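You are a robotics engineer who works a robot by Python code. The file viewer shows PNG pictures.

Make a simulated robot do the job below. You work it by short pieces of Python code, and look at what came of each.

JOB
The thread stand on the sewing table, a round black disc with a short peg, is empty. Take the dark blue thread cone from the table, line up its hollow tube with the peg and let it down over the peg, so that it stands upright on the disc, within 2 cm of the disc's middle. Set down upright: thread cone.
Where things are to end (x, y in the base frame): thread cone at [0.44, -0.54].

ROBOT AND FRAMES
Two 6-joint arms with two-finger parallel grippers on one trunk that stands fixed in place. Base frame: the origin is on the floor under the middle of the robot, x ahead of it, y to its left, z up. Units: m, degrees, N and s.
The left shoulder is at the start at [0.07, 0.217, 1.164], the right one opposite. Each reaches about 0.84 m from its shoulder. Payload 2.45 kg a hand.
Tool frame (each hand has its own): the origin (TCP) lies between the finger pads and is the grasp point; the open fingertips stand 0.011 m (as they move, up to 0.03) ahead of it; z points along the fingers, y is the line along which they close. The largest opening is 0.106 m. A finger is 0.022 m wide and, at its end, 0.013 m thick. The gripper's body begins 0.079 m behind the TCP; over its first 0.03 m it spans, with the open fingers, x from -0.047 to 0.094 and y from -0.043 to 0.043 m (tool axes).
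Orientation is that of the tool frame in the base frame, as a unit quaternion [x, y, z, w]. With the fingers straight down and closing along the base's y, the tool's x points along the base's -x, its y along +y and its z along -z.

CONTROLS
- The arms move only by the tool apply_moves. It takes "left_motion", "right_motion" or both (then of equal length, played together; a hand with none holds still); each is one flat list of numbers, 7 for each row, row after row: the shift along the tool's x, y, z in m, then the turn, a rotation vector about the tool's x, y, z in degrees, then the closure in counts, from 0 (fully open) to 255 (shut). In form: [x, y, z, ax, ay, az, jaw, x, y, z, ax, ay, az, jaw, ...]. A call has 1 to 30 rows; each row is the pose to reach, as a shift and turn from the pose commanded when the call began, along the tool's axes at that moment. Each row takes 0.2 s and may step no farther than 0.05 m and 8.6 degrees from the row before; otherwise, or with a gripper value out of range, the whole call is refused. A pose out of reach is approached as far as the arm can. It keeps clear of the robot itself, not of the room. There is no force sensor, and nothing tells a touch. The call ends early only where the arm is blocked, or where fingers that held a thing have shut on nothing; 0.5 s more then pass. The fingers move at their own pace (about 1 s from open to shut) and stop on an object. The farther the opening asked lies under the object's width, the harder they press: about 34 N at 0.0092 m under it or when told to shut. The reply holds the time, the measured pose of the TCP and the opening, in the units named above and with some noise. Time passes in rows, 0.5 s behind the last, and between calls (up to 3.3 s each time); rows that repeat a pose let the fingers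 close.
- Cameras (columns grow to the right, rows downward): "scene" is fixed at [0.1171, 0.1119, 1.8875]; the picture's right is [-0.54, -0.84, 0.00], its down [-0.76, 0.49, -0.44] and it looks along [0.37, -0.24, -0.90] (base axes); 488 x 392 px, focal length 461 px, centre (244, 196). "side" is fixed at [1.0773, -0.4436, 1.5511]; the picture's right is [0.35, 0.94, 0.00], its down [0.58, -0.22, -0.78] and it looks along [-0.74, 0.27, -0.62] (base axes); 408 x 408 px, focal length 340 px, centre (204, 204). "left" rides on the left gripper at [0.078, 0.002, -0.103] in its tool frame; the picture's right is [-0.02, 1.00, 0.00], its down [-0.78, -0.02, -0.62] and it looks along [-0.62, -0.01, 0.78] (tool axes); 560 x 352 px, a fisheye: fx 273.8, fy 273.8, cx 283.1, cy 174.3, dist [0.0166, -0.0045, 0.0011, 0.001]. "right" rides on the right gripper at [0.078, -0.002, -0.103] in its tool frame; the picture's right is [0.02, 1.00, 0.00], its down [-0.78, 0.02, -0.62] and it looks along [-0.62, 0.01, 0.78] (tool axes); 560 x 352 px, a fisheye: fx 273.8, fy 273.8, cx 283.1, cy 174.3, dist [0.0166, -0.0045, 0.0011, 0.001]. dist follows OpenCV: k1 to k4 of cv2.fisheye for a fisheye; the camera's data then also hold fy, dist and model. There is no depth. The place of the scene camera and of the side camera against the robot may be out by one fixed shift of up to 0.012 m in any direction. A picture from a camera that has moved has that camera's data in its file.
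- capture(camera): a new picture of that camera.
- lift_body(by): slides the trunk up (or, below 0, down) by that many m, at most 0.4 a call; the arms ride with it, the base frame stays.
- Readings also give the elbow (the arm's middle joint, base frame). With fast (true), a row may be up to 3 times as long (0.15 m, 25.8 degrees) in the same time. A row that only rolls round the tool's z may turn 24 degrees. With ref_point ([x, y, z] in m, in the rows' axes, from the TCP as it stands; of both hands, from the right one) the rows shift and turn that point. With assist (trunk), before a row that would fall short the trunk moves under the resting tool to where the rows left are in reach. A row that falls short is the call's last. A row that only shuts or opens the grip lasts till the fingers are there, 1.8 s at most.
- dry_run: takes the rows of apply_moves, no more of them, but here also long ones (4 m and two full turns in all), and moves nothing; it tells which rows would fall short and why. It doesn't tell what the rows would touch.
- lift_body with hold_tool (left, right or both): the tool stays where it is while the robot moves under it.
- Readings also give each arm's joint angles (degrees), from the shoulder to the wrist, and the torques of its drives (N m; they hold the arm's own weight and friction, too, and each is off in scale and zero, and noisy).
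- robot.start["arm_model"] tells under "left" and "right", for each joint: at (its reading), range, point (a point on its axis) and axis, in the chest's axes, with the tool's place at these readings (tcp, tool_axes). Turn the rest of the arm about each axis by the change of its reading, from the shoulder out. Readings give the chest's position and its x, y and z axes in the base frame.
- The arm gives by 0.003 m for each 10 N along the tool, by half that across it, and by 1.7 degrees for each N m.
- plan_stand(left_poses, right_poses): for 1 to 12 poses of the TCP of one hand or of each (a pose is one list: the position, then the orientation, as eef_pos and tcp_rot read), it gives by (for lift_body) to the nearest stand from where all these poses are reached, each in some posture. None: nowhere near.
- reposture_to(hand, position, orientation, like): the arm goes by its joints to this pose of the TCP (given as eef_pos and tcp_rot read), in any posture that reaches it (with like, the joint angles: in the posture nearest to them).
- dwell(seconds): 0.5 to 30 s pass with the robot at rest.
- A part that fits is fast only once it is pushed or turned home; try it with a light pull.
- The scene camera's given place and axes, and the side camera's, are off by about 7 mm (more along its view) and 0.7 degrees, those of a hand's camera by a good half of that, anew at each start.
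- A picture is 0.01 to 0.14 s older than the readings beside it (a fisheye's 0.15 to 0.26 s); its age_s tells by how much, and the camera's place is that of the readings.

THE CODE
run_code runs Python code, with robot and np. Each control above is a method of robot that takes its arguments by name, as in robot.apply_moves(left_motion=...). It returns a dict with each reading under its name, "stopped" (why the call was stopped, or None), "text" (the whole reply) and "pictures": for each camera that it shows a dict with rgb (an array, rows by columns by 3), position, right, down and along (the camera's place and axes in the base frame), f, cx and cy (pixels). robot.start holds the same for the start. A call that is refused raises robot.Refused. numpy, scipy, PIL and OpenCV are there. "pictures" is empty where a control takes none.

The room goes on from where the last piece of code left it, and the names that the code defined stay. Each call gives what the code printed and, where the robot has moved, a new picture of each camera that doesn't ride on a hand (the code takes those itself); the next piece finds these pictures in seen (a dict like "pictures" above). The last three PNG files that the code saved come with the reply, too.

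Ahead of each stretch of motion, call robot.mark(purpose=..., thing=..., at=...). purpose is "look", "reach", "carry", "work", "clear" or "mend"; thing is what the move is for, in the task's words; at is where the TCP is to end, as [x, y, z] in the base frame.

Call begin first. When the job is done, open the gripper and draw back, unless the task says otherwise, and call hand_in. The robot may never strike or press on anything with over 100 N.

Request:
begin()

```text
The code runs in /workdir/runs/start0.
t: 0.0
left_eef_pos: [0.4021, 0.3375, 1.0638]
left_tcp_rot: [0.0, 1.0, 0.0, 0.001]
left_finger_gap: 0.1061
left_joint angles: [-0.8, 135.7, 0.0, 117.9, 131.8, -69.6, 20.4]
left_joint torques: [6.74, 8.37, -0.22, -6.02, 0.04, -0.2, -0.01]
left_elbow: [0.1018, 0.4278, 1.3741]
right_eef_pos: [0.2652, -0.3458, 1.1948]
right_tcp_rot: [0.0, 1.0, -0.001, 0.001]
right_finger_gap: 0.106
right_joint angles: [43.1, 111.1, 0.0, 124.8, 131.4, -114.2, 35.6]
right_joint torques: [2.98, 8.19, 0.24, -5.86, -0.05, 0.0, 0.08]
right_elbow: [0.0209, -0.4934, 1.259]
trunk travel left (down, up): [-0.636, 0.304]
chest position: [0.0014, -0.0, 1.164]
chest axes: [[1.0, 0.0, -0.0016], [0.0, 1.0, 0.0002], [0.0016, -0.0002, 1.0]]
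at 0 s; pictures: scene, side
```

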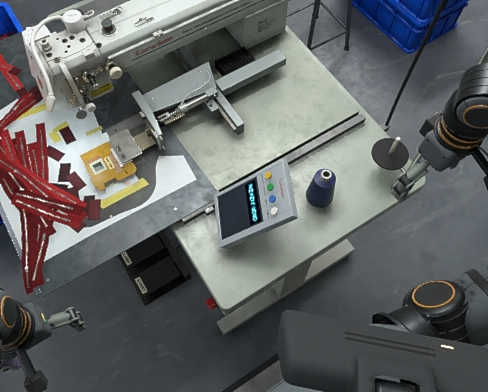

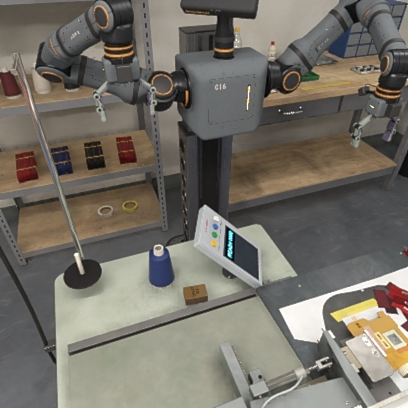

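```python
from PIL import Image
import cv2
print(robot.start.keys())
print(robot.start['text'])
print(robot.start['arm_model'])
P=robot.start['pictures']
for k,v in P.items():
    print(k,{a:b for a,b in v.items() if a!='rgb'})
def save(rgb,name,box=None,s=3):
    im=Image.fromarray(np.asarray(rgb).astype('uint8'))
    if box: im=im.crop(box)
    im=im.resize((int(im.width*s),int(im.height*s)),Image.BICUBIC); im.save(name)
save(P['scene']['rgb'],'a.png',(280,100,440,240),7)
save(P['side']['rgb'],'b.png',(40,200,240,330),6)
r=robot.capture(camera='right')
R0=r['pictures']['right']
print({a:b for a,b in R0.items() if a!='rgb'})
save(R0['rgb'],'c.png',None,2)
```

```text
dict_keys(['stopped', 'text', 't', 'left_eef_pos', 'left_tcp_rot', 'left_finger_gap', 'left_joint angles', 'left_joint torques', 'left_elbow', 'right_eef_pos', 'right_tcp_rot', 'right_finger_gap', 'right_joint angles', 'right_joint torques', 'right_elbow', 'trunk travel left (down, up)', 'chest position', 'chest axes', 'pictures', 'arm_model'])
t: 0.0
left_eef_pos: [0.4021, 0.3375, 1.0638]
left_tcp_rot: [0.0, 1.0, 0.0, 0.001]
left_finger_gap: 0.1061
left_joint angles: [-0.8, 135.7, 0.0, 117.9, 131.8, -69.6, 20.4]
left_joint torques: [6.74, 8.37, -0.22, -6.02, 0.04, -0.2, -0.01]
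left_elbow: [0.1018, 0.4278, 1.3741]
right_eef_pos: [0.2652, -0.3458, 1.1948]
right_tcp_rot: [0.0, 1.0, -0.001, 0.001]
right_finger_gap: 0.106
right_joint angles: [43.1, 111.1, 0.0, 124.8, 131.4, -114.2, 35.6]
right_joint torques: [2.98, 8.19, 0.24, -5.86, -0.05, 0.0, 0.08]
right_elbow: [0.0209, -0.4934, 1.259]
trunk travel left (down, up): [-0.636, 0.304]
chest position: [0.0014, -0.0, 1.164]
chest axes: [[1.0, 0.0, -0.0016], [0.0, 1.0, 0.0002], [0.0016, -0.0002, 1.0]]
{'left': {'at': [-0.81, 135.67, 0.0, 117.94, 131.81, -69.61, 20.45], 'range': [[-66.0, 170.0], [-23.0, 147.0], [0.0, 0.0], [2.0, 144.0], [-164.0, 164.0], [-115.0, 55.0], [-172.0, 172.0]], 'point': [[0.0682, 0.1479, 0.0005], [0.0682, 0.2169, 0.0005], [0.069, 0.2793, 0.0643], [0.1005, 0.4249, 0.213], [0.2053, 0.4094, 0.1957], [0.398, 0.3376, 0.1198], [0.3981, 0.3376, 0.0648]], 'axis': [[0.0, -1.0, 0.0002], [0.9999, 0.0, -0.0127], [0.0, 0.0, 0.0], [-0.0088, 0.7152, -0.6989], [-0.8791, 0.3275, 0.3463], [-0.3493, -0.937, -0.0006], [-0.0023, 0.0002, 1.0]], 'slides': [False, False, False, False, False, False, False], 'tcp': [0.3985, 0.3375, -0.0972], 'tool_axes': [[-1.0, 0.0, -0.0023], [0.0, 1.0, -0.0002], [0.0023, -0.0002, -1.0]]}, 'right': {'at': [43.05, 111.08, 0.0, 124.75, 131.37, -114.2, 35.56], 'range': [[-66.0, 170.0], [-23.0, 147.0], [0.0, 0.0], [2.0, 144.0], [-164.0, 164.0], [-115.0, 55.0], [-172.0, 172.0]], 'point': [[0.0682, -0.1474, 0.0006], [0.0682, -0.2164, 0.0006], [0.0462, -0.2997, 0.024], [0.0166, -0.4941, 0.099], [0.0992, -0.4619, 0.1594], [0.2614, -0.3453, 0.2498], [0.2616, -0.3454, 0.1948]], 'axis': [[0.0, -1.0, 0.0002], [-0.7296, -0.0001, -0.6838], [0.0, 0.0, 0.0], [-0.6381, 0.3598, 0.6807], [0.7397, 0.532, 0.4122], [0.5822, -0.813, 0.0045], [0.0046, -0.0022, -1.0]], 'slides': [False, False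, False, False, False, False, False], 'tcp': [0.2624, -0.3458, 0.0328], 'tool_axes': [[-1.0, -0.0009, -0.0046], [-0.0009, 1.0, -0.0022], [0.0046, -0.0022, -1.0]]}}
scene {'position': array([0.1171, 0.1119, 1.8875]), 'right': array([-0.5404, -0.8414,  0.    ]), 'down': array([-0.7572,  0.4864, -0.4359]), 'along': array([ 0.3667, -0.2356, -0.9   ]), 'f': 461.3, 'cx': 244.0, 'cy': 196.0, 'age_s': 0.096}
right {'position': array([ 0.1883, -0.3479,  1.2982]), 'right': array([-0.023 ,  0.9997, -0.0026]), 'down': array([0.7818, 0.0197, 0.6233]), 'along': array([ 0.6231,  0.0123, -0.782 ]), 'f': 273.8, 'cx': 283.1, 'cy': 174.3, 'fy': 273.8, 'dist': array([ 0.0166, -0.0045,  0.0011,  0.001 ]), 'model': 'fisheye', 'age_s': 0.219}
left {'position': array([0.3247, 0.3393, 1.1679]), 'right': array([ 2.250e-02,  9.998e-01, -3.000e-04]), 'down': array([ 0.7829, -0.0175,  0.6219]), 'along': array([ 0.6217, -0.0143, -0.7831]), 'f': 273.8, 'cx': 283.1, 'cy': 174.3, 'fy': 273.8, 'dist': array([ 0.0166, -0.0045,  0.0011,  0.001 ]), 'model': 'fisheye', 'age_s': 0.201}
side {'position': array([ 1.0773, -0.4436,  1.5511]), 'right': array([0.3493, 0.937 , 0.    ]), 'down': array([ 0.5807, -0.2165, -0.7848]), 'along': array([-0.7354,  0.2742, -0.6197]), 'f': 340.0, 'cx': 204.0, 'cy': 204.0, 'age_s': 0.083}
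{'position': array([ 0.1883, -0.3479,  1.2982]), 'right': array([-0.023 ,  0.9997, -0.0026]), 'down': array([0.7818, 0.0197, 0.6233]), 'along': array([ 0.6231,  0.0123, -0.782 ]), 'f': 273.8, 'cx': 283.1, 'cy': 174.3, 'fy': 273.8, 'dist': array([ 0.0166, -0.0045,  0.0011,  0.001 ]), 'model': 'fisheye', 'age_s': 0.219}
at 0 s; pictures: a.png, b.png, c.png
```

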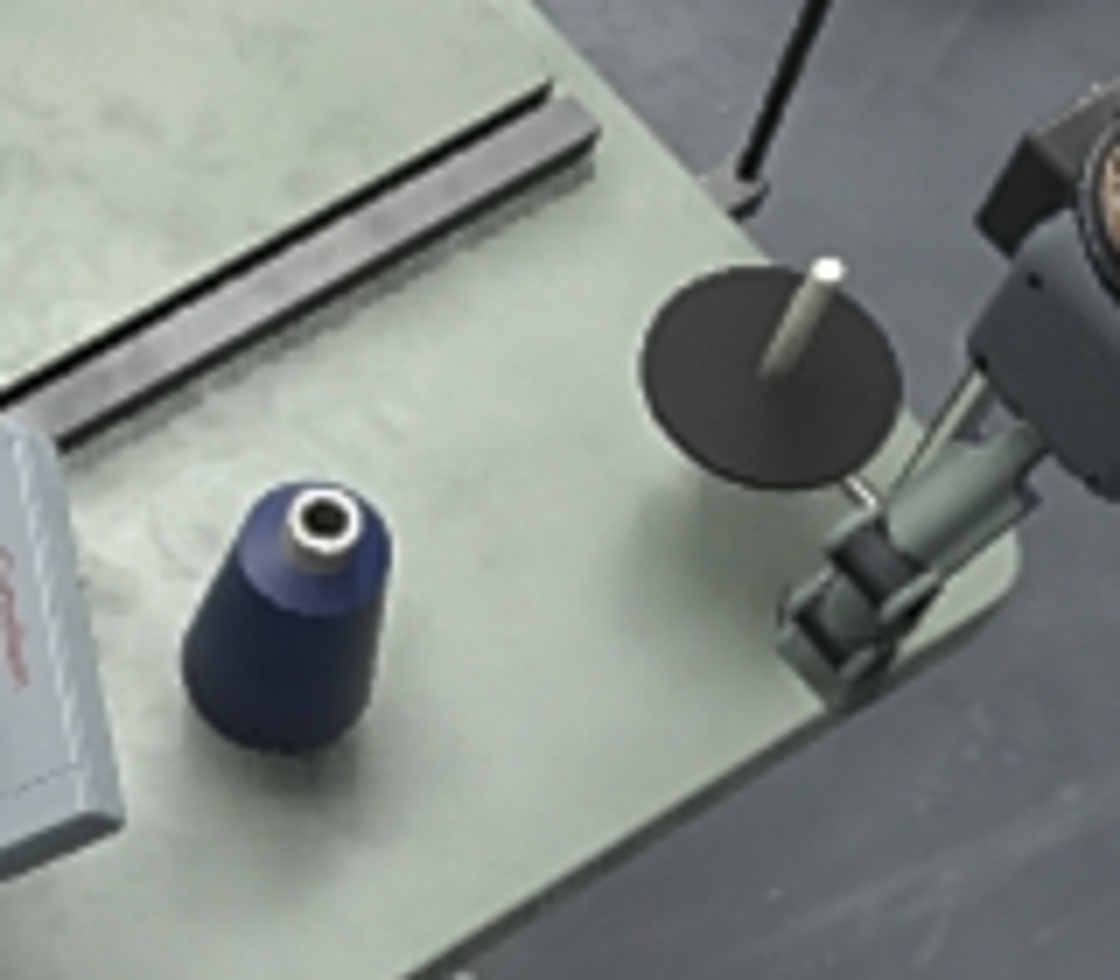

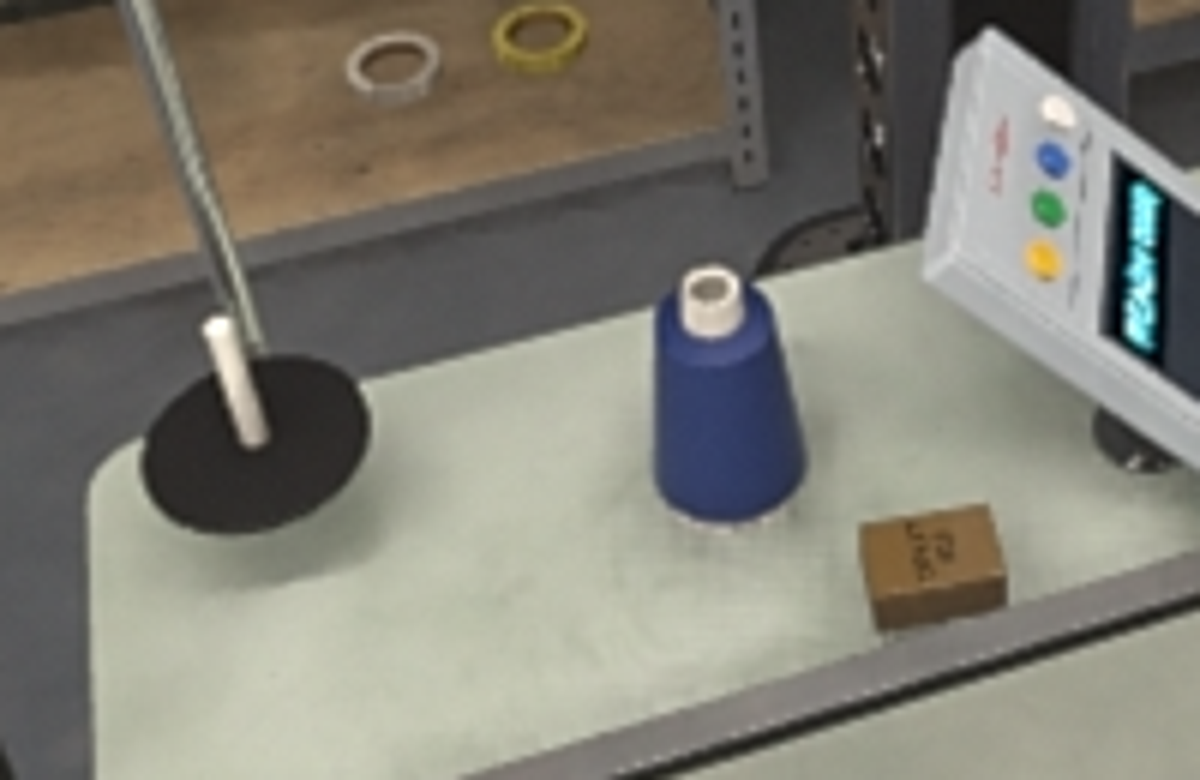

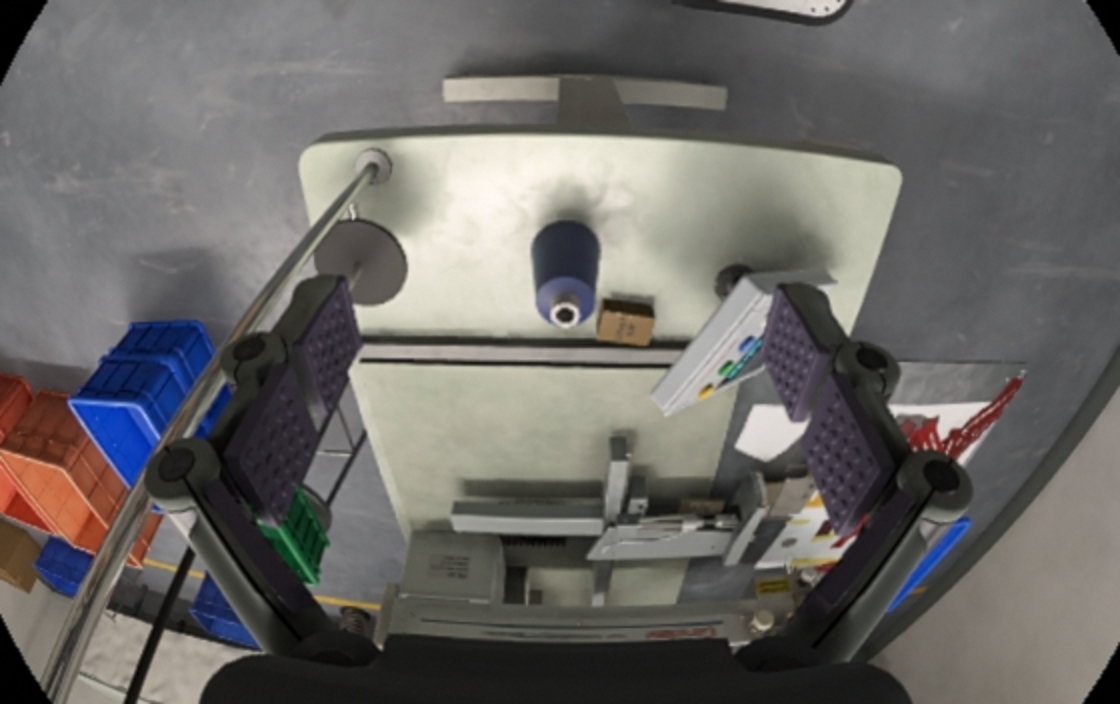

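```python
from scipy.spatial.transform import Rotation as Rot
from scipy.optimize import least_squares
def ray(c,u,v):
    if c.get('model')=='fisheye':
        K=np.array([[c['f'],0,c['cx']],[0,c['fy'],c['cy']],[0,0,1.]])
        xd=(u-c['cx'])/c['f']; yd=(v-c['cy'])/c['fy']; td=np.hypot(xd,yd); th=td
        k=c['dist']
        for i in range(20):
            th=td/(1+k[0]*th**2+k[1]*th**4+k[2]*th**6+k[3]*th**8)
        s=np.sin(th)/max(td,1e-9)
        d=xd*s*c['right']+yd*s*c['down']+np.cos(th)*c['along']
    else:
        d=(u-c['cx'])/c['f']*c['right']+(v-c['cy'])/c['f']*c['down']+c['along']
    return np.array(c['position']),d/np.linalg.norm(d)
def proj(c,p):
    p=np.asarray(p,float); q=p-c['position']
    x=q@c['right'];y=q@c['down'];z=q@c['along']
    if c.get('model')=='fisheye':
        r=np.hypot(x,y); th=np.arctan2(r,z);k=c['dist']
        td=th*(1+k[0]*th**2+k[1]*th**4+k[2]*th**6+k[3]*th**8)
        return np.stack([c['cx']+c['f']*td*x/np.maximum(r,1e-9),c['cy']+c['fy']*td*y/np.maximum(r,1e-9)],-1)
    return np.stack([c['cx']+c['f']*x/z,c['cy']+c['f']*y/z],-1)
def tri(obs):
    A=np.zeros((3,3));b=np.zeros(3)
    rs=[ray(*o) for o in obs]
    for o,d in rs:
        M=np.eye(3)-np.outer(d,d);A+=M;b+=M@o
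    p=np.linalg.solve(A,b)
    return p,[np.round(np.linalg.norm(np.cross(p-o,d)),4) for o,d in rs]
def atz(c,u,v,z):
    o,d=ray(c,u,v); return o+d*(z-o[2])/d[2]
S=P['scene'];D=P['side']
sc=lambda x,y:(S,280+x/7-.5,100+y/7-.5)
sd=lambda x,y:(D,40+x/6-.5,200+y/6-.5)
rh=lambda x,y:(R0,x/2-.5,y/2-.5)
print('cone top',tri([sc(325,518),sd(710,286),rh(565,314)]),tri([sc(325,518),sd(710,286)]))
print('peg top',tri([sc(828,269),sd(217,325)]))
print('peg base',tri([sc(775,372),sd(255,440)]))
print('disc',tri([sc(772,378),sd(256,444),rh(361,262)]))
save(P['scene']['rgb'],'a.png',None,3)
save(P['side']['rgb'],'b.png',None,3)
save(R0['rgb'],'c.png',(130,50,400,200),5)
```

```text
cone top (array([ 0.45473548, -0.34080708,  0.91790776]), [np.float64(0.0025), np.float64(0.0025), np.float64(0.0041)]) (array([ 0.45563606, -0.33846688,  0.92018598]), [np.float64(0.0004), np.float64(0.0004)])
peg top (array([ 0.43155616, -0.53421312,  0.94399173]), [np.float64(0.0014), np.float64(0.0014)])
peg base (array([ 0.43148297, -0.53516751,  0.8741031 ]), [np.float64(0.0005), np.float64(0.0005)])
disc (array([ 0.43052854, -0.53542177,  0.87017854]), [np.float64(0.0013), np.float64(0.0007), np.float64(0.0007)])
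at 0 s; pictures: a.png, b.png, c.png
```

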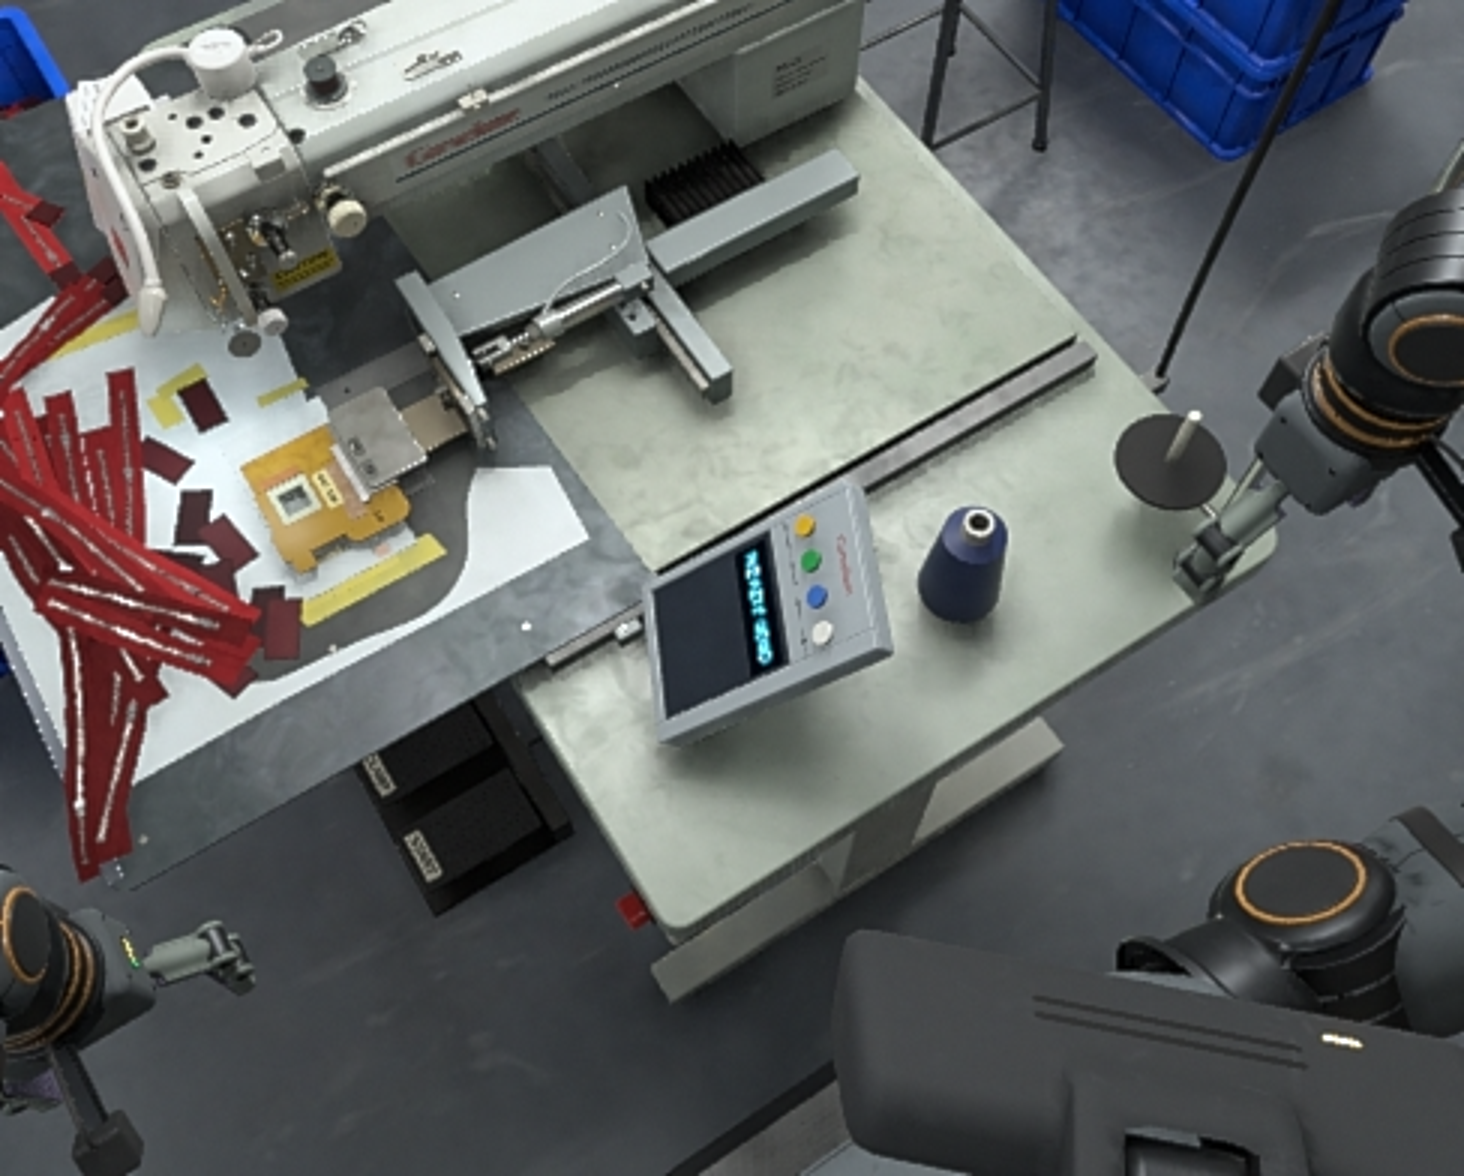

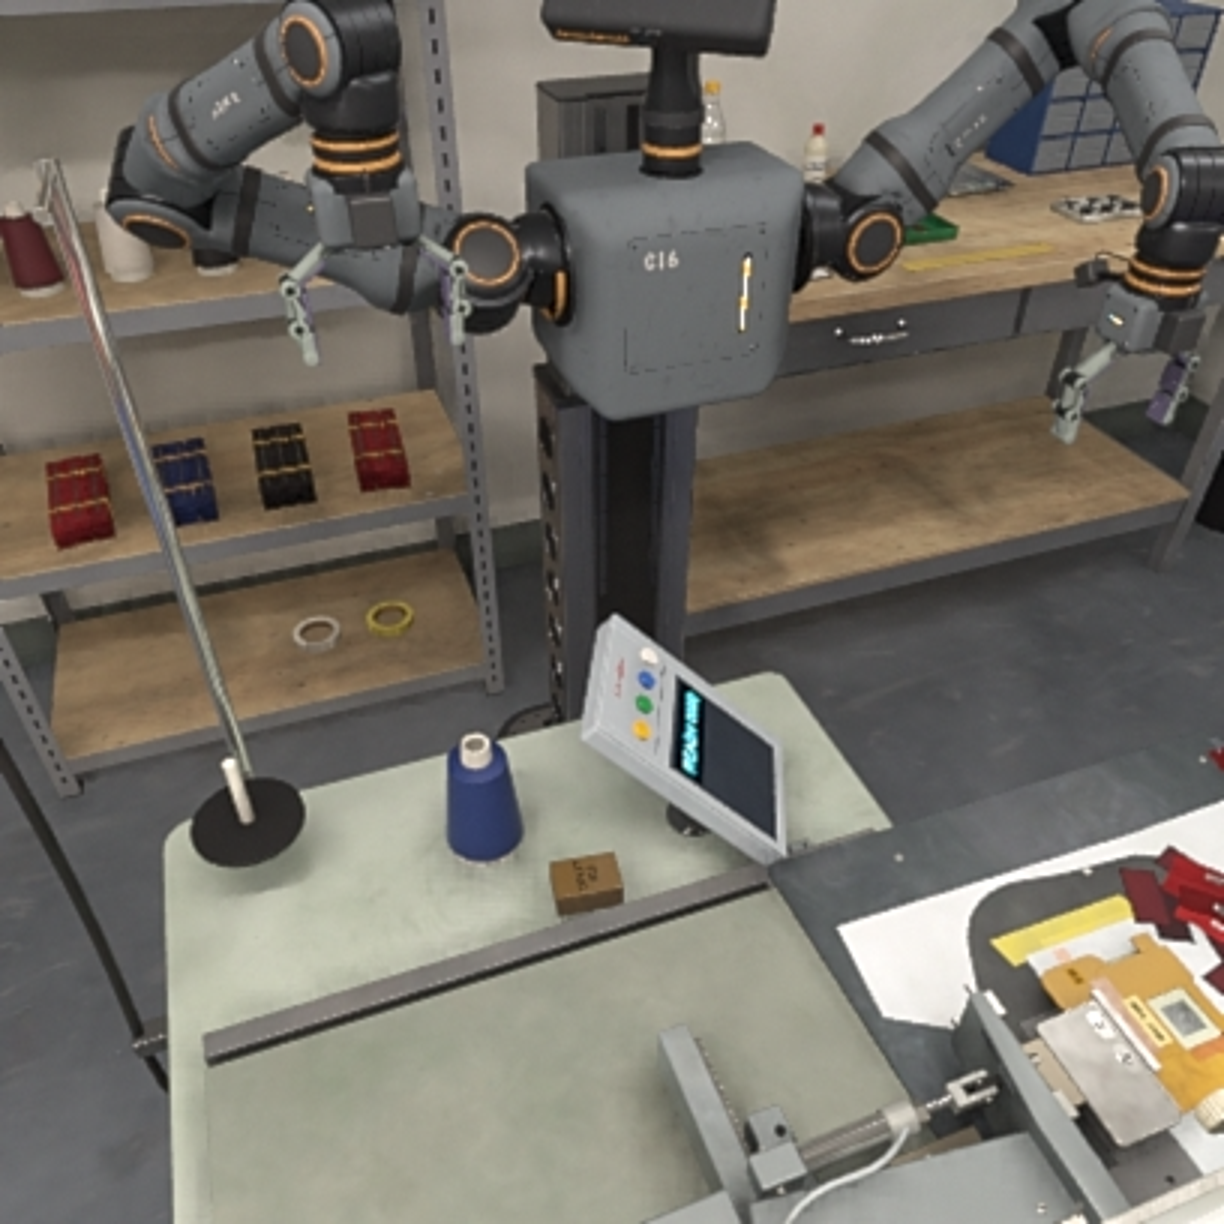

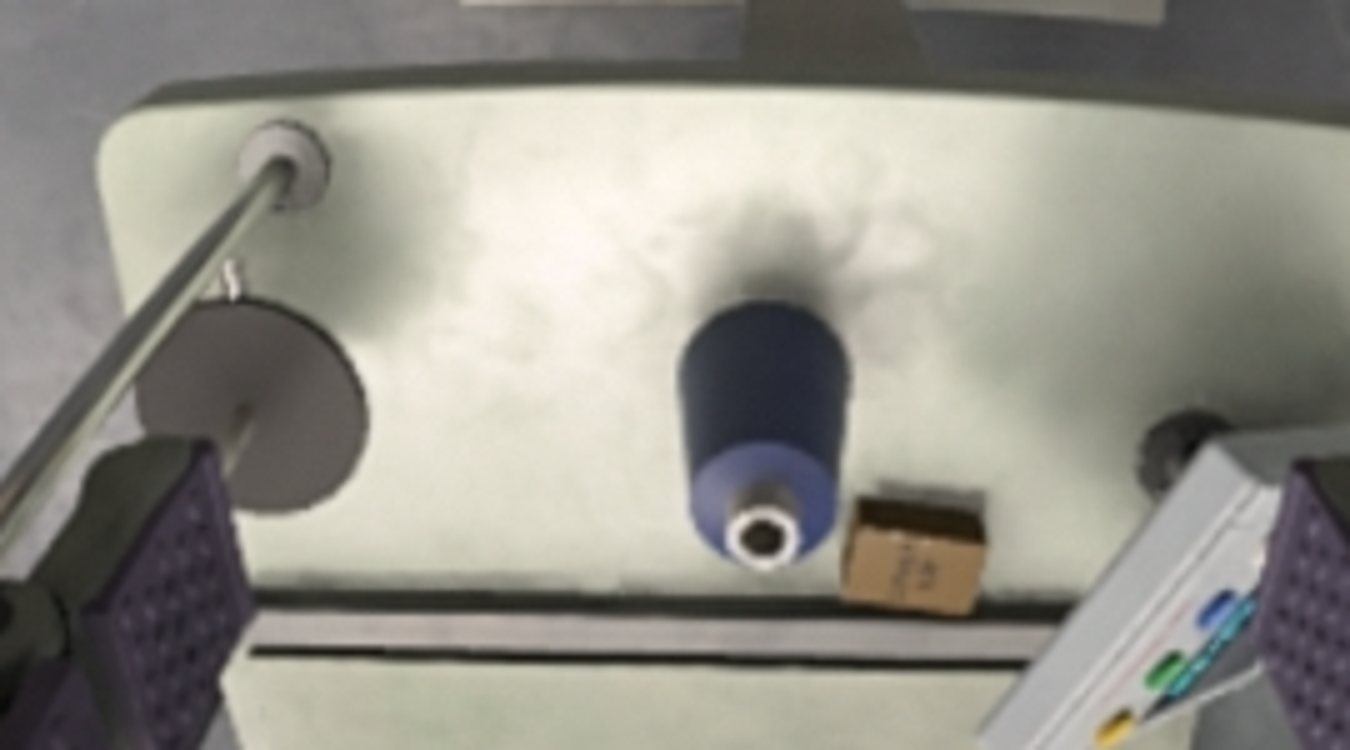

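```python
np.set_printoptions(precision=4,suppress=True)
s3=lambda x,y:(S,x/3-.5,y/3-.5)
d3=lambda x,y:(D,x/3-.5,y/3-.5)
r5=lambda x,y:(R0,130+x/5-.5,50+y/5-.5)
print('panel top corner far',tri([s3(862,482),d3(584,738),rh(666,414)]))
print('panel top corner near',tri([s3(890,652),d3(613,614)]))
print('rail end',tri([s3(1095,355),d3(207,1037)]))
print('clamp',tri([s3(1160,378),d3(143,1040)]))
for z in (0.76,0.78,0.79,0.8):
    print(z,'pole foot',atz(*r5(285,166),z),'corner', atz(*s3(1275,555),z),atz(*d3(168,835),z),atz(*r5(108,125),z), atz(*s3(668,935),z),atz(*d3(778,675),z),atz(*rh(897,168),z))
# pole line
def line_xy(obs):
    A=[];b=[]
    for o in obs:
        p,d=ray(*o); n=np.array([-d[1],d[0]]);n/=np.linalg.norm(n);A.append(n);b.append(n@p[:2])
    return np.linalg.lstsq(np.array(A),np.array(b),rcond=None)[0]
pole=line_xy([d3(243,750),d3(150,480),d3(50,170),r5(283,168),rh(100,600),rh(250,320)]);print(pole)
o,d=ray(*d3(50,160));print(o+d*(pole[0]-o[0])/d[0])
save(D['rgb'],'a.png',(0,30,80,110),10)
L0=robot.capture(camera='left')['pictures']['left']
save(L0['rgb'],'b.png',None,2)
save(S['rgb'],'c.png',(400,0,488,110),8)
```

```text
panel top corner far (array([ 0.5202, -0.2601,  0.9645]), [np.float64(0.0041), np.float64(0.0035), np.float64(0.0054)])
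panel top corner near (array([ 0.3887, -0.1915,  0.9726]), [np.float64(0.004), np.float64(0.004)])
rail end (array([ 0.5795, -0.5918,  0.8076]), [np.float64(0.0006), np.float64(0.0006)])
clamp (array([ 0.5398, -0.6486,  0.7726]), [np.float64(0.0009), np.float64(0.0009)])
0.76 pole foot [ 0.3748 -0.5492  0.76  ] corner [ 0.3379 -0.6197  0.76  ] [ 0.3145 -0.6259  0.76  ] [ 0.3502 -0.6292  0.76  ] [0.3442 0.0288 0.76  ] [0.3134 0.0454 0.76  ] [0.3453 0.0272 0.76  ]
0.78 pole foot [ 0.3678 -0.5418  0.78  ] corner [ 0.334  -0.6068  0.78  ] [ 0.3338 -0.6213  0.78  ] [ 0.3442 -0.6187  0.78  ] [0.3402 0.0303 0.78  ] [0.3327 0.033  0.78  ] [0.3395 0.0133 0.78  ]
0.79 pole foot [ 0.3644 -0.538   0.79  ] corner [ 0.332  -0.6003  0.79  ] [ 0.3434 -0.619   0.79  ] [ 0.3412 -0.6135  0.79  ] [0.3382 0.031  0.79  ] [0.3424 0.0268 0.79  ] [0.3366 0.0063 0.79  ]
0.8 pole foot [ 0.3609 -0.5343  0.8   ] corner [ 0.3301 -0.5938  0.8   ] [ 0.3531 -0.6167  0.8   ] [ 0.3382 -0.6083  0.8   ] [0.3362 0.0318 0.8   ] [0.3521 0.0206 0.8   ] [ 0.3336 -0.0006  0.8   ]
[ 0.3617 -0.533 ]
[ 0.3617 -0.5324  1.3878]
at 0 s; pictures: a.png, b.png, c.png
```

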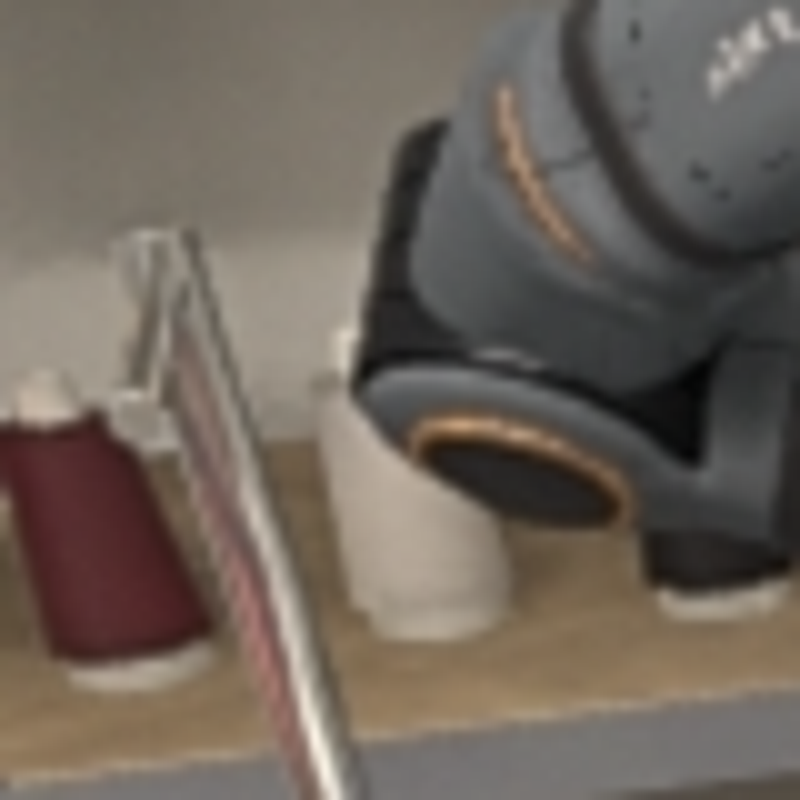

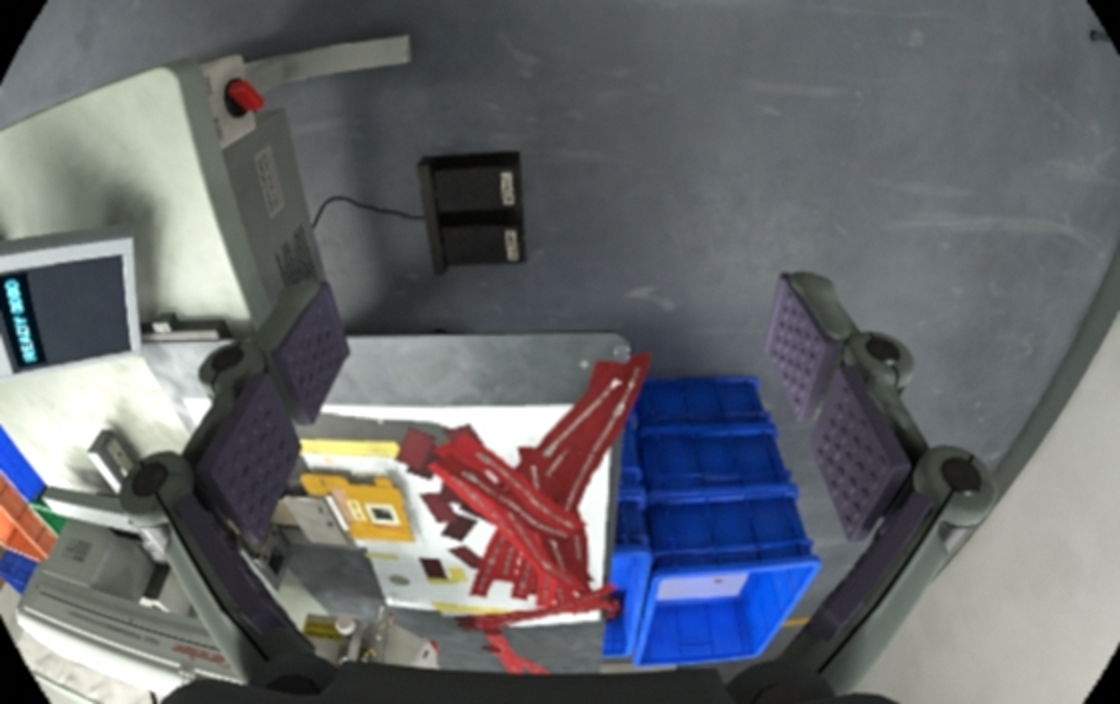

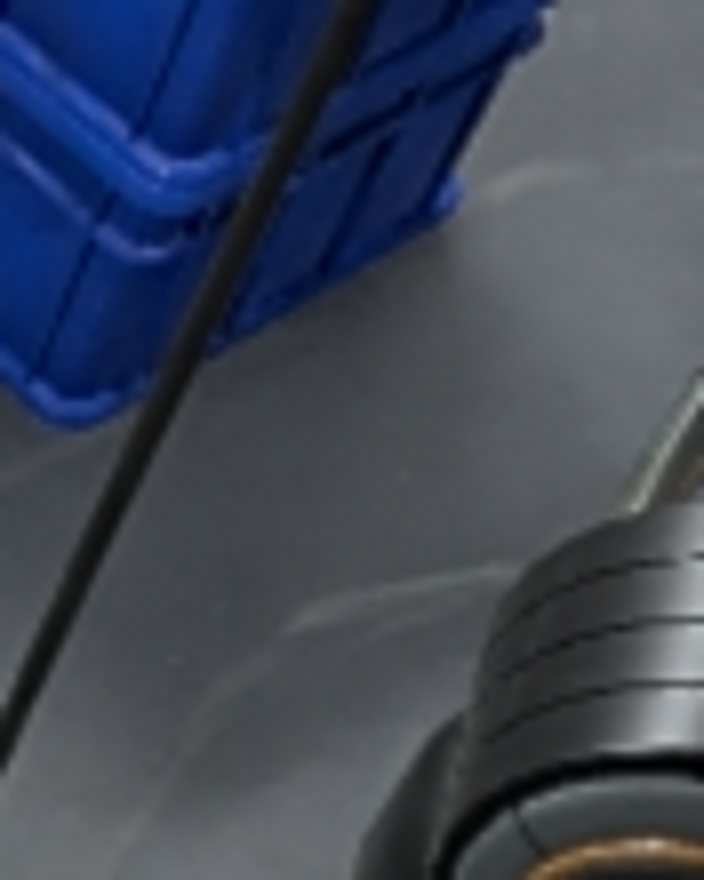

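```python
AM=robot.start['arm_model']['right']
q0=np.array(AM['at']);PT=np.array(AM['point']);AX=np.array(AM['axis']);RG=np.array(AM['range'])
CH=np.array(robot.start['chest position']);CA=np.array(robot.start['chest axes']).T
def fk(q,dz=0):
    R=np.eye(3);t=np.zeros(3);pts=[]
    for i in range(7):
        pts.append(R@PT[i]+t)
        if i==2: continue
        Ri=Rot.from_rotvec(AX[i]/np.linalg.norm(AX[i])*np.radians(q[i]-q0[i])).as_matrix()
        t=t+R@(PT[i]-Ri@PT[i]);R=R@Ri
    p=R@np.array(AM['tcp'])+t
    Rt=R@np.array(AM['tool_axes']).T
    c=CH+[0,0,dz]
    return CA@p+c,CA@Rt,np.array(pts)@CA.T+c
print(fk(q0))
def toolR(head,pitch):
    # camera underneath; pitch = degrees below horizontal
    Rd=np.diag([-1.,1,-1])
    return Rot.from_euler('z',head,degrees=True).as_matrix()@Rot.from_euler('y',-(90-pitch),degrees=True).as_matrix()@Rd
idx=[0,1,3,4,5,6]
def ik(p,R,qi,dz=0):
    def f(x):
        q=np.zeros(7);q[idx]=x
        a,b,_=fk(q,dz)
        return np.r_[(a-p)*1000,Rot.from_matrix(b@R.T).as_rotvec()*300]
    x0=np.clip(np.array(qi)[idx],RG[idx,0]+.01,RG[idx,1]-.01)
    s=least_squares(f,x0,bounds=(RG[idx,0],RG[idx,1]))
    q=np.zeros(7);q[idx]=s.x
    return q,np.linalg.norm(s.fun)
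def poled(pts,p):
    L=[pts[1],pts[3],pts[4],pts[5],pts[6]]
    return min(np.linalg.norm((a+(b-a)*s)[:2]-pole) for a,b in zip(L[:-1],L[1:]) for s in np.linspace(0,1,15))
np.set_printoptions(precision=3,suppress=True,linewidth=160)
for dz in (0,0.1):
  for pitch in (35,45,55,65):
    print('dz',dz,'pitch',pitch)
    q=q0
    for nm,p,h in [('pick',[.455,-.34,.875],0),('pick',[.455,-.34,.875],-15),('lift',[.455,-.36,1.0],-20),('mid',[.46,-.44,1.05],-70),('hover',[.433,-.535,1.05],-90),('hover',[.433,-.535,1.05],-100),('place',[.433,-.535,.96],-100)]:
        q,e=ik(np.array(p),toolR(h,pitch),q,dz)
        a,b,pts=fk(q,dz)
        print(nm,h,np.round(q),round(e,1),'elbow',pts[3],'pole',round(poled(pts,a),3))
```

```text
(array([ 0.2639, -0.3458,  1.1963]), array([[-1.    , -0.0009,  0.003 ],
       [-0.0009,  1.    , -0.002 ],
       [-0.003 , -0.002 , -1.    ]]), array([[ 0.0696, -0.1474,  1.1645],
       [ 0.0696, -0.2164,  1.1644],
       [ 0.0476, -0.2997,  1.1879],
       [ 0.0182, -0.4941,  1.2629],
       [ 0.1009, -0.4619,  1.3231],
       [ 0.2632, -0.3453,  1.4133],
       [ 0.2633, -0.3454,  1.3583]]))
dz 0 pitch 35
pick 0 [-39.  90.   0. 133.  -5. -45.  94.] 28.1 elbow [ 0.093 -0.514  1.146] pole 0.192
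pick -15 [-33.  76.   0. 137.  -1. -60.  85.] 0.0 elbow [ 0.054 -0.505  1.087] pole 0.22
lift -20 [-10.  90.   0. 144.  27. -77.  86.] 29.1 elbow [ 0.099 -0.514  1.159] pole 0.196
mid -70 [-17. 147.   0. 128.  72. -70. 134.] 12.3 elbow [ 0.171 -0.379  1.395] pole 0.205
hover -90 [-20. 134.   0. 114.  74. -84. 130.] 0.0 elbow [ 0.17  -0.43   1.348] pole 0.139
hover -100 [-27. 142.   0. 106.  86. -83. 134.] 0.0 elbow [ 0.203 -0.398  1.362] pole 0.146
place -100 [-41. 144.   0. 104.  83. -75. 145.] 0.0 elbow [ 0.251 -0.39   1.327] pole 0.144
dz 0 pitch 45
pick 0 [-30.  90.   0. 132.  22. -47.  74.] 25.2 elbow [ 0.095 -0.514  1.15 ] pole 0.179
pick -15 [-28.  83.   0. 136.  19. -61.  81.] 0.0 elbow [ 0.079 -0.512  1.118] pole 0.197
lift -20 [ -2.  90.   0. 140.  45. -77.  76.] 22.9 elbow [ 0.099 -0.514  1.163] pole 0.184
mid -70 [-15. 147.   0. 123.  84. -64. 123.] 0.9 elbow [ 0.162 -0.379  1.398] pole 0.2
hover -90 [-15. 128.   0. 111.  79. -83. 121.] 0.0 elbow [ 0.145 -0.45   1.335] pole 0.122
hover -100 [-21. 137.   0. 105.  90. -81. 127.] 0.0 elbow [ 0.176 -0.42   1.356] pole 0.126
place -100 [-35. 137.   0. 104.  86. -73. 137.] 0.0 elbow [ 0.219 -0.418  1.327] pole 0.122
dz 0 pitch 55
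pick 0 [-23.  90.   0. 130.  45. -51.  57.] 13.8 elbow [ 0.097 -0.514  1.153] pole 0.164
pick -15 [-15.  67.   0. 133.  34. -73.  58.] 0.0 elbow [ 0.068 -0.491  1.046] pole 0.192
lift -20 [  3.  90.   0. 135.  60. -79.  68.] 11.5 elbow [ 0.099 -0.514  1.166] pole 0.169
mid -70 [-12. 141.   0. 118.  94. -64. 111.] 0.0 elbow [ 0.146 -0.402  1.386] pole 0.177
hover -90 [-10. 123.   0. 107.  85. -83. 113.] 0.0 elbow [ 0.127 -0.466  1.319] pole 0.1
hover -100 [-17. 131.   0. 102.  94. -81. 120.] 0.0 elbow [ 0.154 -0.441  1.343] pole 0.103
place -100 [-29. 130.   0. 103.  89. -72. 129.] 0.0 elbow [ 0.187 -0.446  1.316] pole 0.098
dz 0 pitch 65
pick 0 [-11.  74.   0. 127.  56. -71.  37.] 0.0 elbow [ 0.083 -0.502  1.076] pole 0.157
pick -15 [ -4.  54.   0. 128.  40. -90.  44.] 0.0 elbow [ 0.087 -0.457  0.988] pole 0.183
lift -20 [ 13.  72.   0. 129.  63. -98.  55.] 0.0 elbow [ 0.119 -0.5    1.082] pole 0.152
mid -70 [  22.   72.    0.  119.   57. -115.   88.] 36.5 elbow [ 0.131 -0.5    1.09 ] pole 0.12
hover -90 [  20.   79.    0.  106.   58. -115.   96.] 19.0 elbow [ 0.117 -0.509  1.122] pole 0.066
hover -100 [  18.   82.    0.  106.   62. -115.  106.] 32.7 elbow [ 0.111 -0.511  1.133] pole 0.064
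place -100 [  14.   67.    0.  103.   45. -115.  102.] 13.7 elbow [ 0.128 -0.49   1.058] pole 0.065
dz 0.1 pitch 35
pick 0 [-35.  51.   0. 121.   0. -31.  51.] 0.0 elbow [-0.012 -0.449  1.095] pole 0.197
pick -15 [-29.  32.   0. 123. -10. -45.  48.] 0.0 elbow [-0.029 -0.373  1.029] pole 0.23
lift -20 [-33.  90.   0. 139.   4. -66.  99.] 7.7 elbow [ 0.095 -0.514  1.248] pole 0.199
mid -70 [-35. 147.   0. 126.  60. -67. 150.] 17.4 elbow [ 0.237 -0.379  1.452] pole 0.184
hover -90 [-38. 138.   0. 111.  70. -75. 144.] 0.0 elbow [ 0.229 -0.417  1.419] pole 0.134
hover -100 [-43. 145.   0. 104.  83. -74. 146.] 0.0 elbow [ 0.257 -0.388  1.422] pole 0.145
place -100 [-58. 147.   0.  99.  81. -66. 154.] 11.1 elbow [ 0.297 -0.379  1.372] pole 0.147
dz 0.1 pitch 45
pick 0 [-30.  54.   0. 122.  18. -42.  40.] 0.0 elbow [ 0.009 -0.458  1.099] pole 0.194
pick -15 [-25.  36.   0. 124.   4. -57.  42.] 0.0 elbow [-0.004 -0.391  1.033] pole 0.223
lift -20 [-25.  90.   0. 137.  24. -65.  88.] 8.6 elbow [ 0.096 -0.514  1.252] pole 0.186
mid -70 [-32. 147.   0. 122.  71. -59. 140.] 2.4 elbow [ 0.226 -0.379  1.461] pole 0.182
hover -90 [-31. 130.   0. 110.  73. -73. 134.] 0.0 elbow [ 0.193 -0.446  1.411] pole 0.116
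hover -100 [-37. 138.   0. 104.  86. -72. 138.] 0.0 elbow [ 0.224 -0.417  1.423] pole 0.122
place -100 [-54. 143.   0.  98.  85. -61. 147.] 0.0 elbow [ 0.279 -0.394  1.382] pole 0.131
dz 0.1 pitch 55
pick 0 [-22.  52.   0. 121.  31. -57.  29.] 0.0 elbow [ 0.027 -0.45   1.082] pole 0.189
pick -15 [-18.  37.   0. 122.  16. -69.  37.] 0.0 elbow [ 0.025 -0.397  1.031] pole 0.217
lift -20 [-18.  90.   0. 133.  43. -65.  76.] 3.1 elbow [ 0.098 -0.514  1.255] pole 0.17
mid -70 [-27. 140.   0. 119.  80. -56. 126.] 0.0 elbow [ 0.201 -0.407  1.454] pole 0.161
hover -90 [-25. 121.   0. 108.  78. -73. 123.] 0.0 elbow [ 0.161 -0.471  1.393] pole 0.094
hover -100 [-30. 130.   0. 103.  89. -71. 129.] 0.0 elbow [ 0.192 -0.445  1.414] pole 0.098
place -100 [-48. 136.   0.  98.  88. -57. 138.] 0.0 elbow [ 0.247 -0.425  1.385] pole 0.103
dz 0.1 pitch 65
pick 0 [-13.  45.   0. 118.  36. -74.  20.] 0.0 elbow [ 0.052 -0.427  1.053] pole 0.182
pick -15 [-10.  36.   0. 119.  24. -82.  31.] 0.0 elbow [ 0.056 -0.392  1.023] pole 0.206
lift -20 [ -3.  65.   0. 128.  48. -87.  53.] 0.0 elbow [ 0.092 -0.487  1.139] pole 0.164
mid -70 [  14.   55.    0.  116.   36. -115.   81.] 13.7 elbow [ 0.14  -0.459  1.104] pole 0.132
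hover -90 [  13.   66.    0.  104.   43. -113.   94.] 0.0 elbow [ 0.126 -0.488  1.153] pole 0.071
hover -100 [  14.   65.    0.  102.   42. -115.  102.] 11.5 elbow [ 0.13  -0.486  1.149] pole 0.067
place -100 [  11.   52.    0.   97.   28. -110.   98.] 0.0 elbow [ 0.132 -0.452  1.091] pole 0.079
at 0 s; pictures: none, as the robot has not moved
```

```python
qs=np.array([-15,125,0,120,70,-70,110.])
for pitch in (45,50,55,60):
    print('pitch',pitch)
    for nm,p in [('pre',None),('pick',[.455,-.34,.875]),('lift',[.455,-.345,.93]),('lift',[.457,-.37,1.0]),('mid',[.46,-.42,1.04]),('mid',[.45,-.48,1.05]),('hover',[.433,-.535,1.05]),('place',[.433,-.535,.96])]:
        out=[]
        for h in range(0,-121,-5):
            R=toolR(h,pitch)
            pp=np.array(p) if p else np.array([.455,-.34,.875])-R[:,2]*.1
            if abs(h-np.interp(pp[1],[-.535,-.34],[-90,-15]))>32: continue
            q,e=ik(pp,R,qs)
            if e<.1 and q[1]>95: out.append((h,int(q[1]),int(q[3]),int(q[5])))
        print(nm,p,out)
```

```text
pitch 45
pre None []
pick [0.455, -0.34, 0.875] [(-20, 122, 136, -55), (-25, 136, 136, -55)]
lift [0.455, -0.345, 0.93] [(-25, 111, 140, -63), (-30, 133, 139, -57)]
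lift [0.457, -0.37, 1.0] [(-35, 112, 139, -70), (-40, 133, 138, -60), (-45, 146, 137, -53)]
mid [0.46, -0.42, 1.04] [(-45, 98, 133, -85), (-50, 122, 132, -71), (-55, 135, 130, -65), (-60, 143, 128, -61)]
mid [0.45, -0.48, 1.05] [(-65, 116, 124, -82), (-70, 127, 122, -76), (-75, 134, 120, -74), (-80, 140, 117, -72), (-85, 144, 114, -71)]
hover [0.433, -0.535, 1.05] [(-80, 112, 116, -89), (-85, 121, 113, -85), (-90, 128, 110, -82), (-95, 133, 107, -81), (-100, 136, 104, -81), (-105, 139, 101, -81), (-110, 142, 97, -82), (-115, 143, 94, -83), (-120, 145, 90, -85)]
place [0.433, -0.535, 0.96] [(-80, 113, 115, -80), (-85, 122, 113, -76), (-90, 128, 110, -74), (-95, 133, 107, -73), (-100, 137, 104, -72), (-105, 140, 100, -72), (-110, 142, 97, -73), (-115, 144, 93, -74), (-120, 145, 90, -76)]
pitch 50
pre None []
pick [0.455, -0.34, 0.875] [(-15, 104, 135, -52), (-20, 122, 135, -50), (-25, 135, 134, -49), (-30, 145, 134, -48)]
lift [0.455, -0.345, 0.93] [(-25, 114, 138, -58), (-30, 131, 137, -52), (-35, 143, 136, -48)]
lift [0.457, -0.37, 1.0] [(-35, 115, 137, -66), (-40, 132, 136, -57), (-45, 143, 134, -52)]
mid [0.46, -0.42, 1.04] [(-45, 106, 130, -79), (-50, 123, 129, -69), (-55, 133, 128, -64), (-60, 140, 126, -61), (-65, 146, 124, -59)]
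mid [0.45, -0.48, 1.05] [(-60, 97, 123, -93), (-65, 115, 121, -81), (-70, 125, 119, -76), (-75, 131, 117, -73), (-80, 137, 115, -72), (-85, 141, 112, -71), (-90, 144, 110, -71)]
hover [0.433, -0.535, 1.05] [(-80, 110, 113, -89), (-85, 119, 111, -85), (-90, 125, 109, -82), (-95, 130, 106, -81), (-100, 133, 103, -81), (-105, 136, 100, -81), (-110, 139, 97, -81), (-115, 141, 93, -82), (-120, 142, 90, -84)]
place [0.433, -0.535, 0.96] [(-80, 109, 114, -81), (-85, 118, 111, -76), (-90, 124, 109, -74), (-95, 129, 106, -72), (-100, 133, 103, -72), (-105, 136, 100, -72), (-110, 138, 97, -72), (-115, 140, 94, -73), (-120, 142, 90, -74)]
pitch 55
pre None []
pick [0.455, -0.34, 0.875] [(-15, 112, 133, -47), (-20, 125, 133, -45), (-25, 134, 132, -44), (-30, 143, 132, -43)]
lift [0.455, -0.345, 0.93] [(-25, 118, 135, -53), (-30, 131, 135, -48), (-35, 141, 134, -45)]
lift [0.457, -0.37, 1.0] [(-30, 97, 134, -77), (-35, 119, 134, -62), (-40, 131, 133, -55), (-45, 140, 132, -51)]
mid [0.46, -0.42, 1.04] [(-45, 112, 127, -74), (-50, 123, 126, -67), (-55, 131, 125, -63), (-60, 138, 123, -61), (-65, 143, 121, -59)]
mid [0.45, -0.48, 1.05] [(-60, 102, 120, -88), (-65, 115, 118, -79), (-70, 123, 117, -75), (-75, 129, 115, -73), (-80, 134, 113, -72), (-85, 138, 111, -71), (-90, 141, 108, -71), (-95, 143, 106, -72), (-100, 145, 103, -73)]
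hover [0.433, -0.535, 1.05] [(-80, 109, 111, -89), (-85, 117, 109, -85), (-90, 123, 106, -82), (-95, 127, 104, -81), (-100, 130, 101, -80), (-105, 133, 99, -81), (-110, 136, 96, -81), (-115, 138, 93, -82), (-120, 139, 90, -83)]
place [0.433, -0.535, 0.96] [(-80, 104, 112, -82), (-85, 114, 110, -77), (-90, 120, 107, -74), (-95, 125, 105, -72), (-100, 129, 102, -71), (-105, 132, 100, -71), (-110, 135, 97, -71), (-115, 137, 94, -72), (-120, 138, 91, -73)]
pitch 60
pre None [(-30, 128, 143, -54)]
pick [0.455, -0.34, 0.875] [(-10, 109, 130, -45), (-15, 119, 130, -42), (-20, 128, 130, -40), (-25, 135, 130, -39), (-30, 142, 130, -38)]
lift [0.455, -0.345, 0.93] [(-20, 111, 133, -54), (-25, 123, 132, -48), (-30, 132, 132, -45), (-35, 140, 131, -42), (-40, 146, 131, -39)]
lift [0.457, -0.37, 1.0] [(-30, 112, 131, -65), (-35, 123, 130, -58), (-40, 132, 129, -53), (-45, 139, 129, -50), (-50, 145, 127, -48)]
mid [0.46, -0.42, 1.04] [(-40, 105, 124, -77), (-45, 116, 123, -70), (-50, 124, 123, -66), (-55, 131, 121, -63), (-60, 136, 120, -61), (-65, 140, 119, -60), (-70, 144, 117, -59)]
mid [0.45, -0.48, 1.05] [(-60, 107, 117, -84), (-65, 116, 115, -78), (-70, 122, 114, -75), (-75, 127, 112, -73), (-80, 131, 110, -72), (-85, 135, 108, -72), (-90, 138, 106, -72), (-95, 140, 104, -72), (-100, 142, 102, -73)]
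hover [0.433, -0.535, 1.05] [(-75, 96, 110, -97), (-80, 108, 108, -88), (-85, 115, 106, -85), (-90, 120, 104, -82), (-95, 124, 102, -81), (-100, 128, 100, -81), (-105, 130, 97, -81), (-110, 133, 95, -81), (-115, 134, 92, -81), (-120, 136, 90, -82)]
place [0.433, -0.535, 0.96] [(-80, 100, 109, -84), (-85, 110, 108, -77), (-90, 117, 106, -74), (-95, 121, 104, -72), (-100, 125, 101, -71), (-105, 128, 99, -71), (-110, 131, 96, -71), (-115, 133, 94, -72), (-120, 134, 91, -72)]
at 0 s; pictures: none, as the robot has not moved
```

```python
def cap(cam,n=4):
    cs=[robot.capture(camera=cam)['pictures'][cam] for i in range(n)]
    c=dict(cs[-1]); c['rgb']=np.mean([np.asarray(x['rgb'],float) for x in cs],0)
    for k in ('position','right','down','along'): c[k]=np.mean([x[k] for x in cs],0)
    return c
S=cap('scene');D=cap('side');R0=cap('right')
save(S['rgb'],'a.png',(296,160,346,216),16)
save(D['rgb'],'b.png',(136,236,186,296),16)
save(R0['rgb'],'c.png',(256,104,312,170),14)
```

```text
at 0 s; pictures: a.png, b.png, c.png
```

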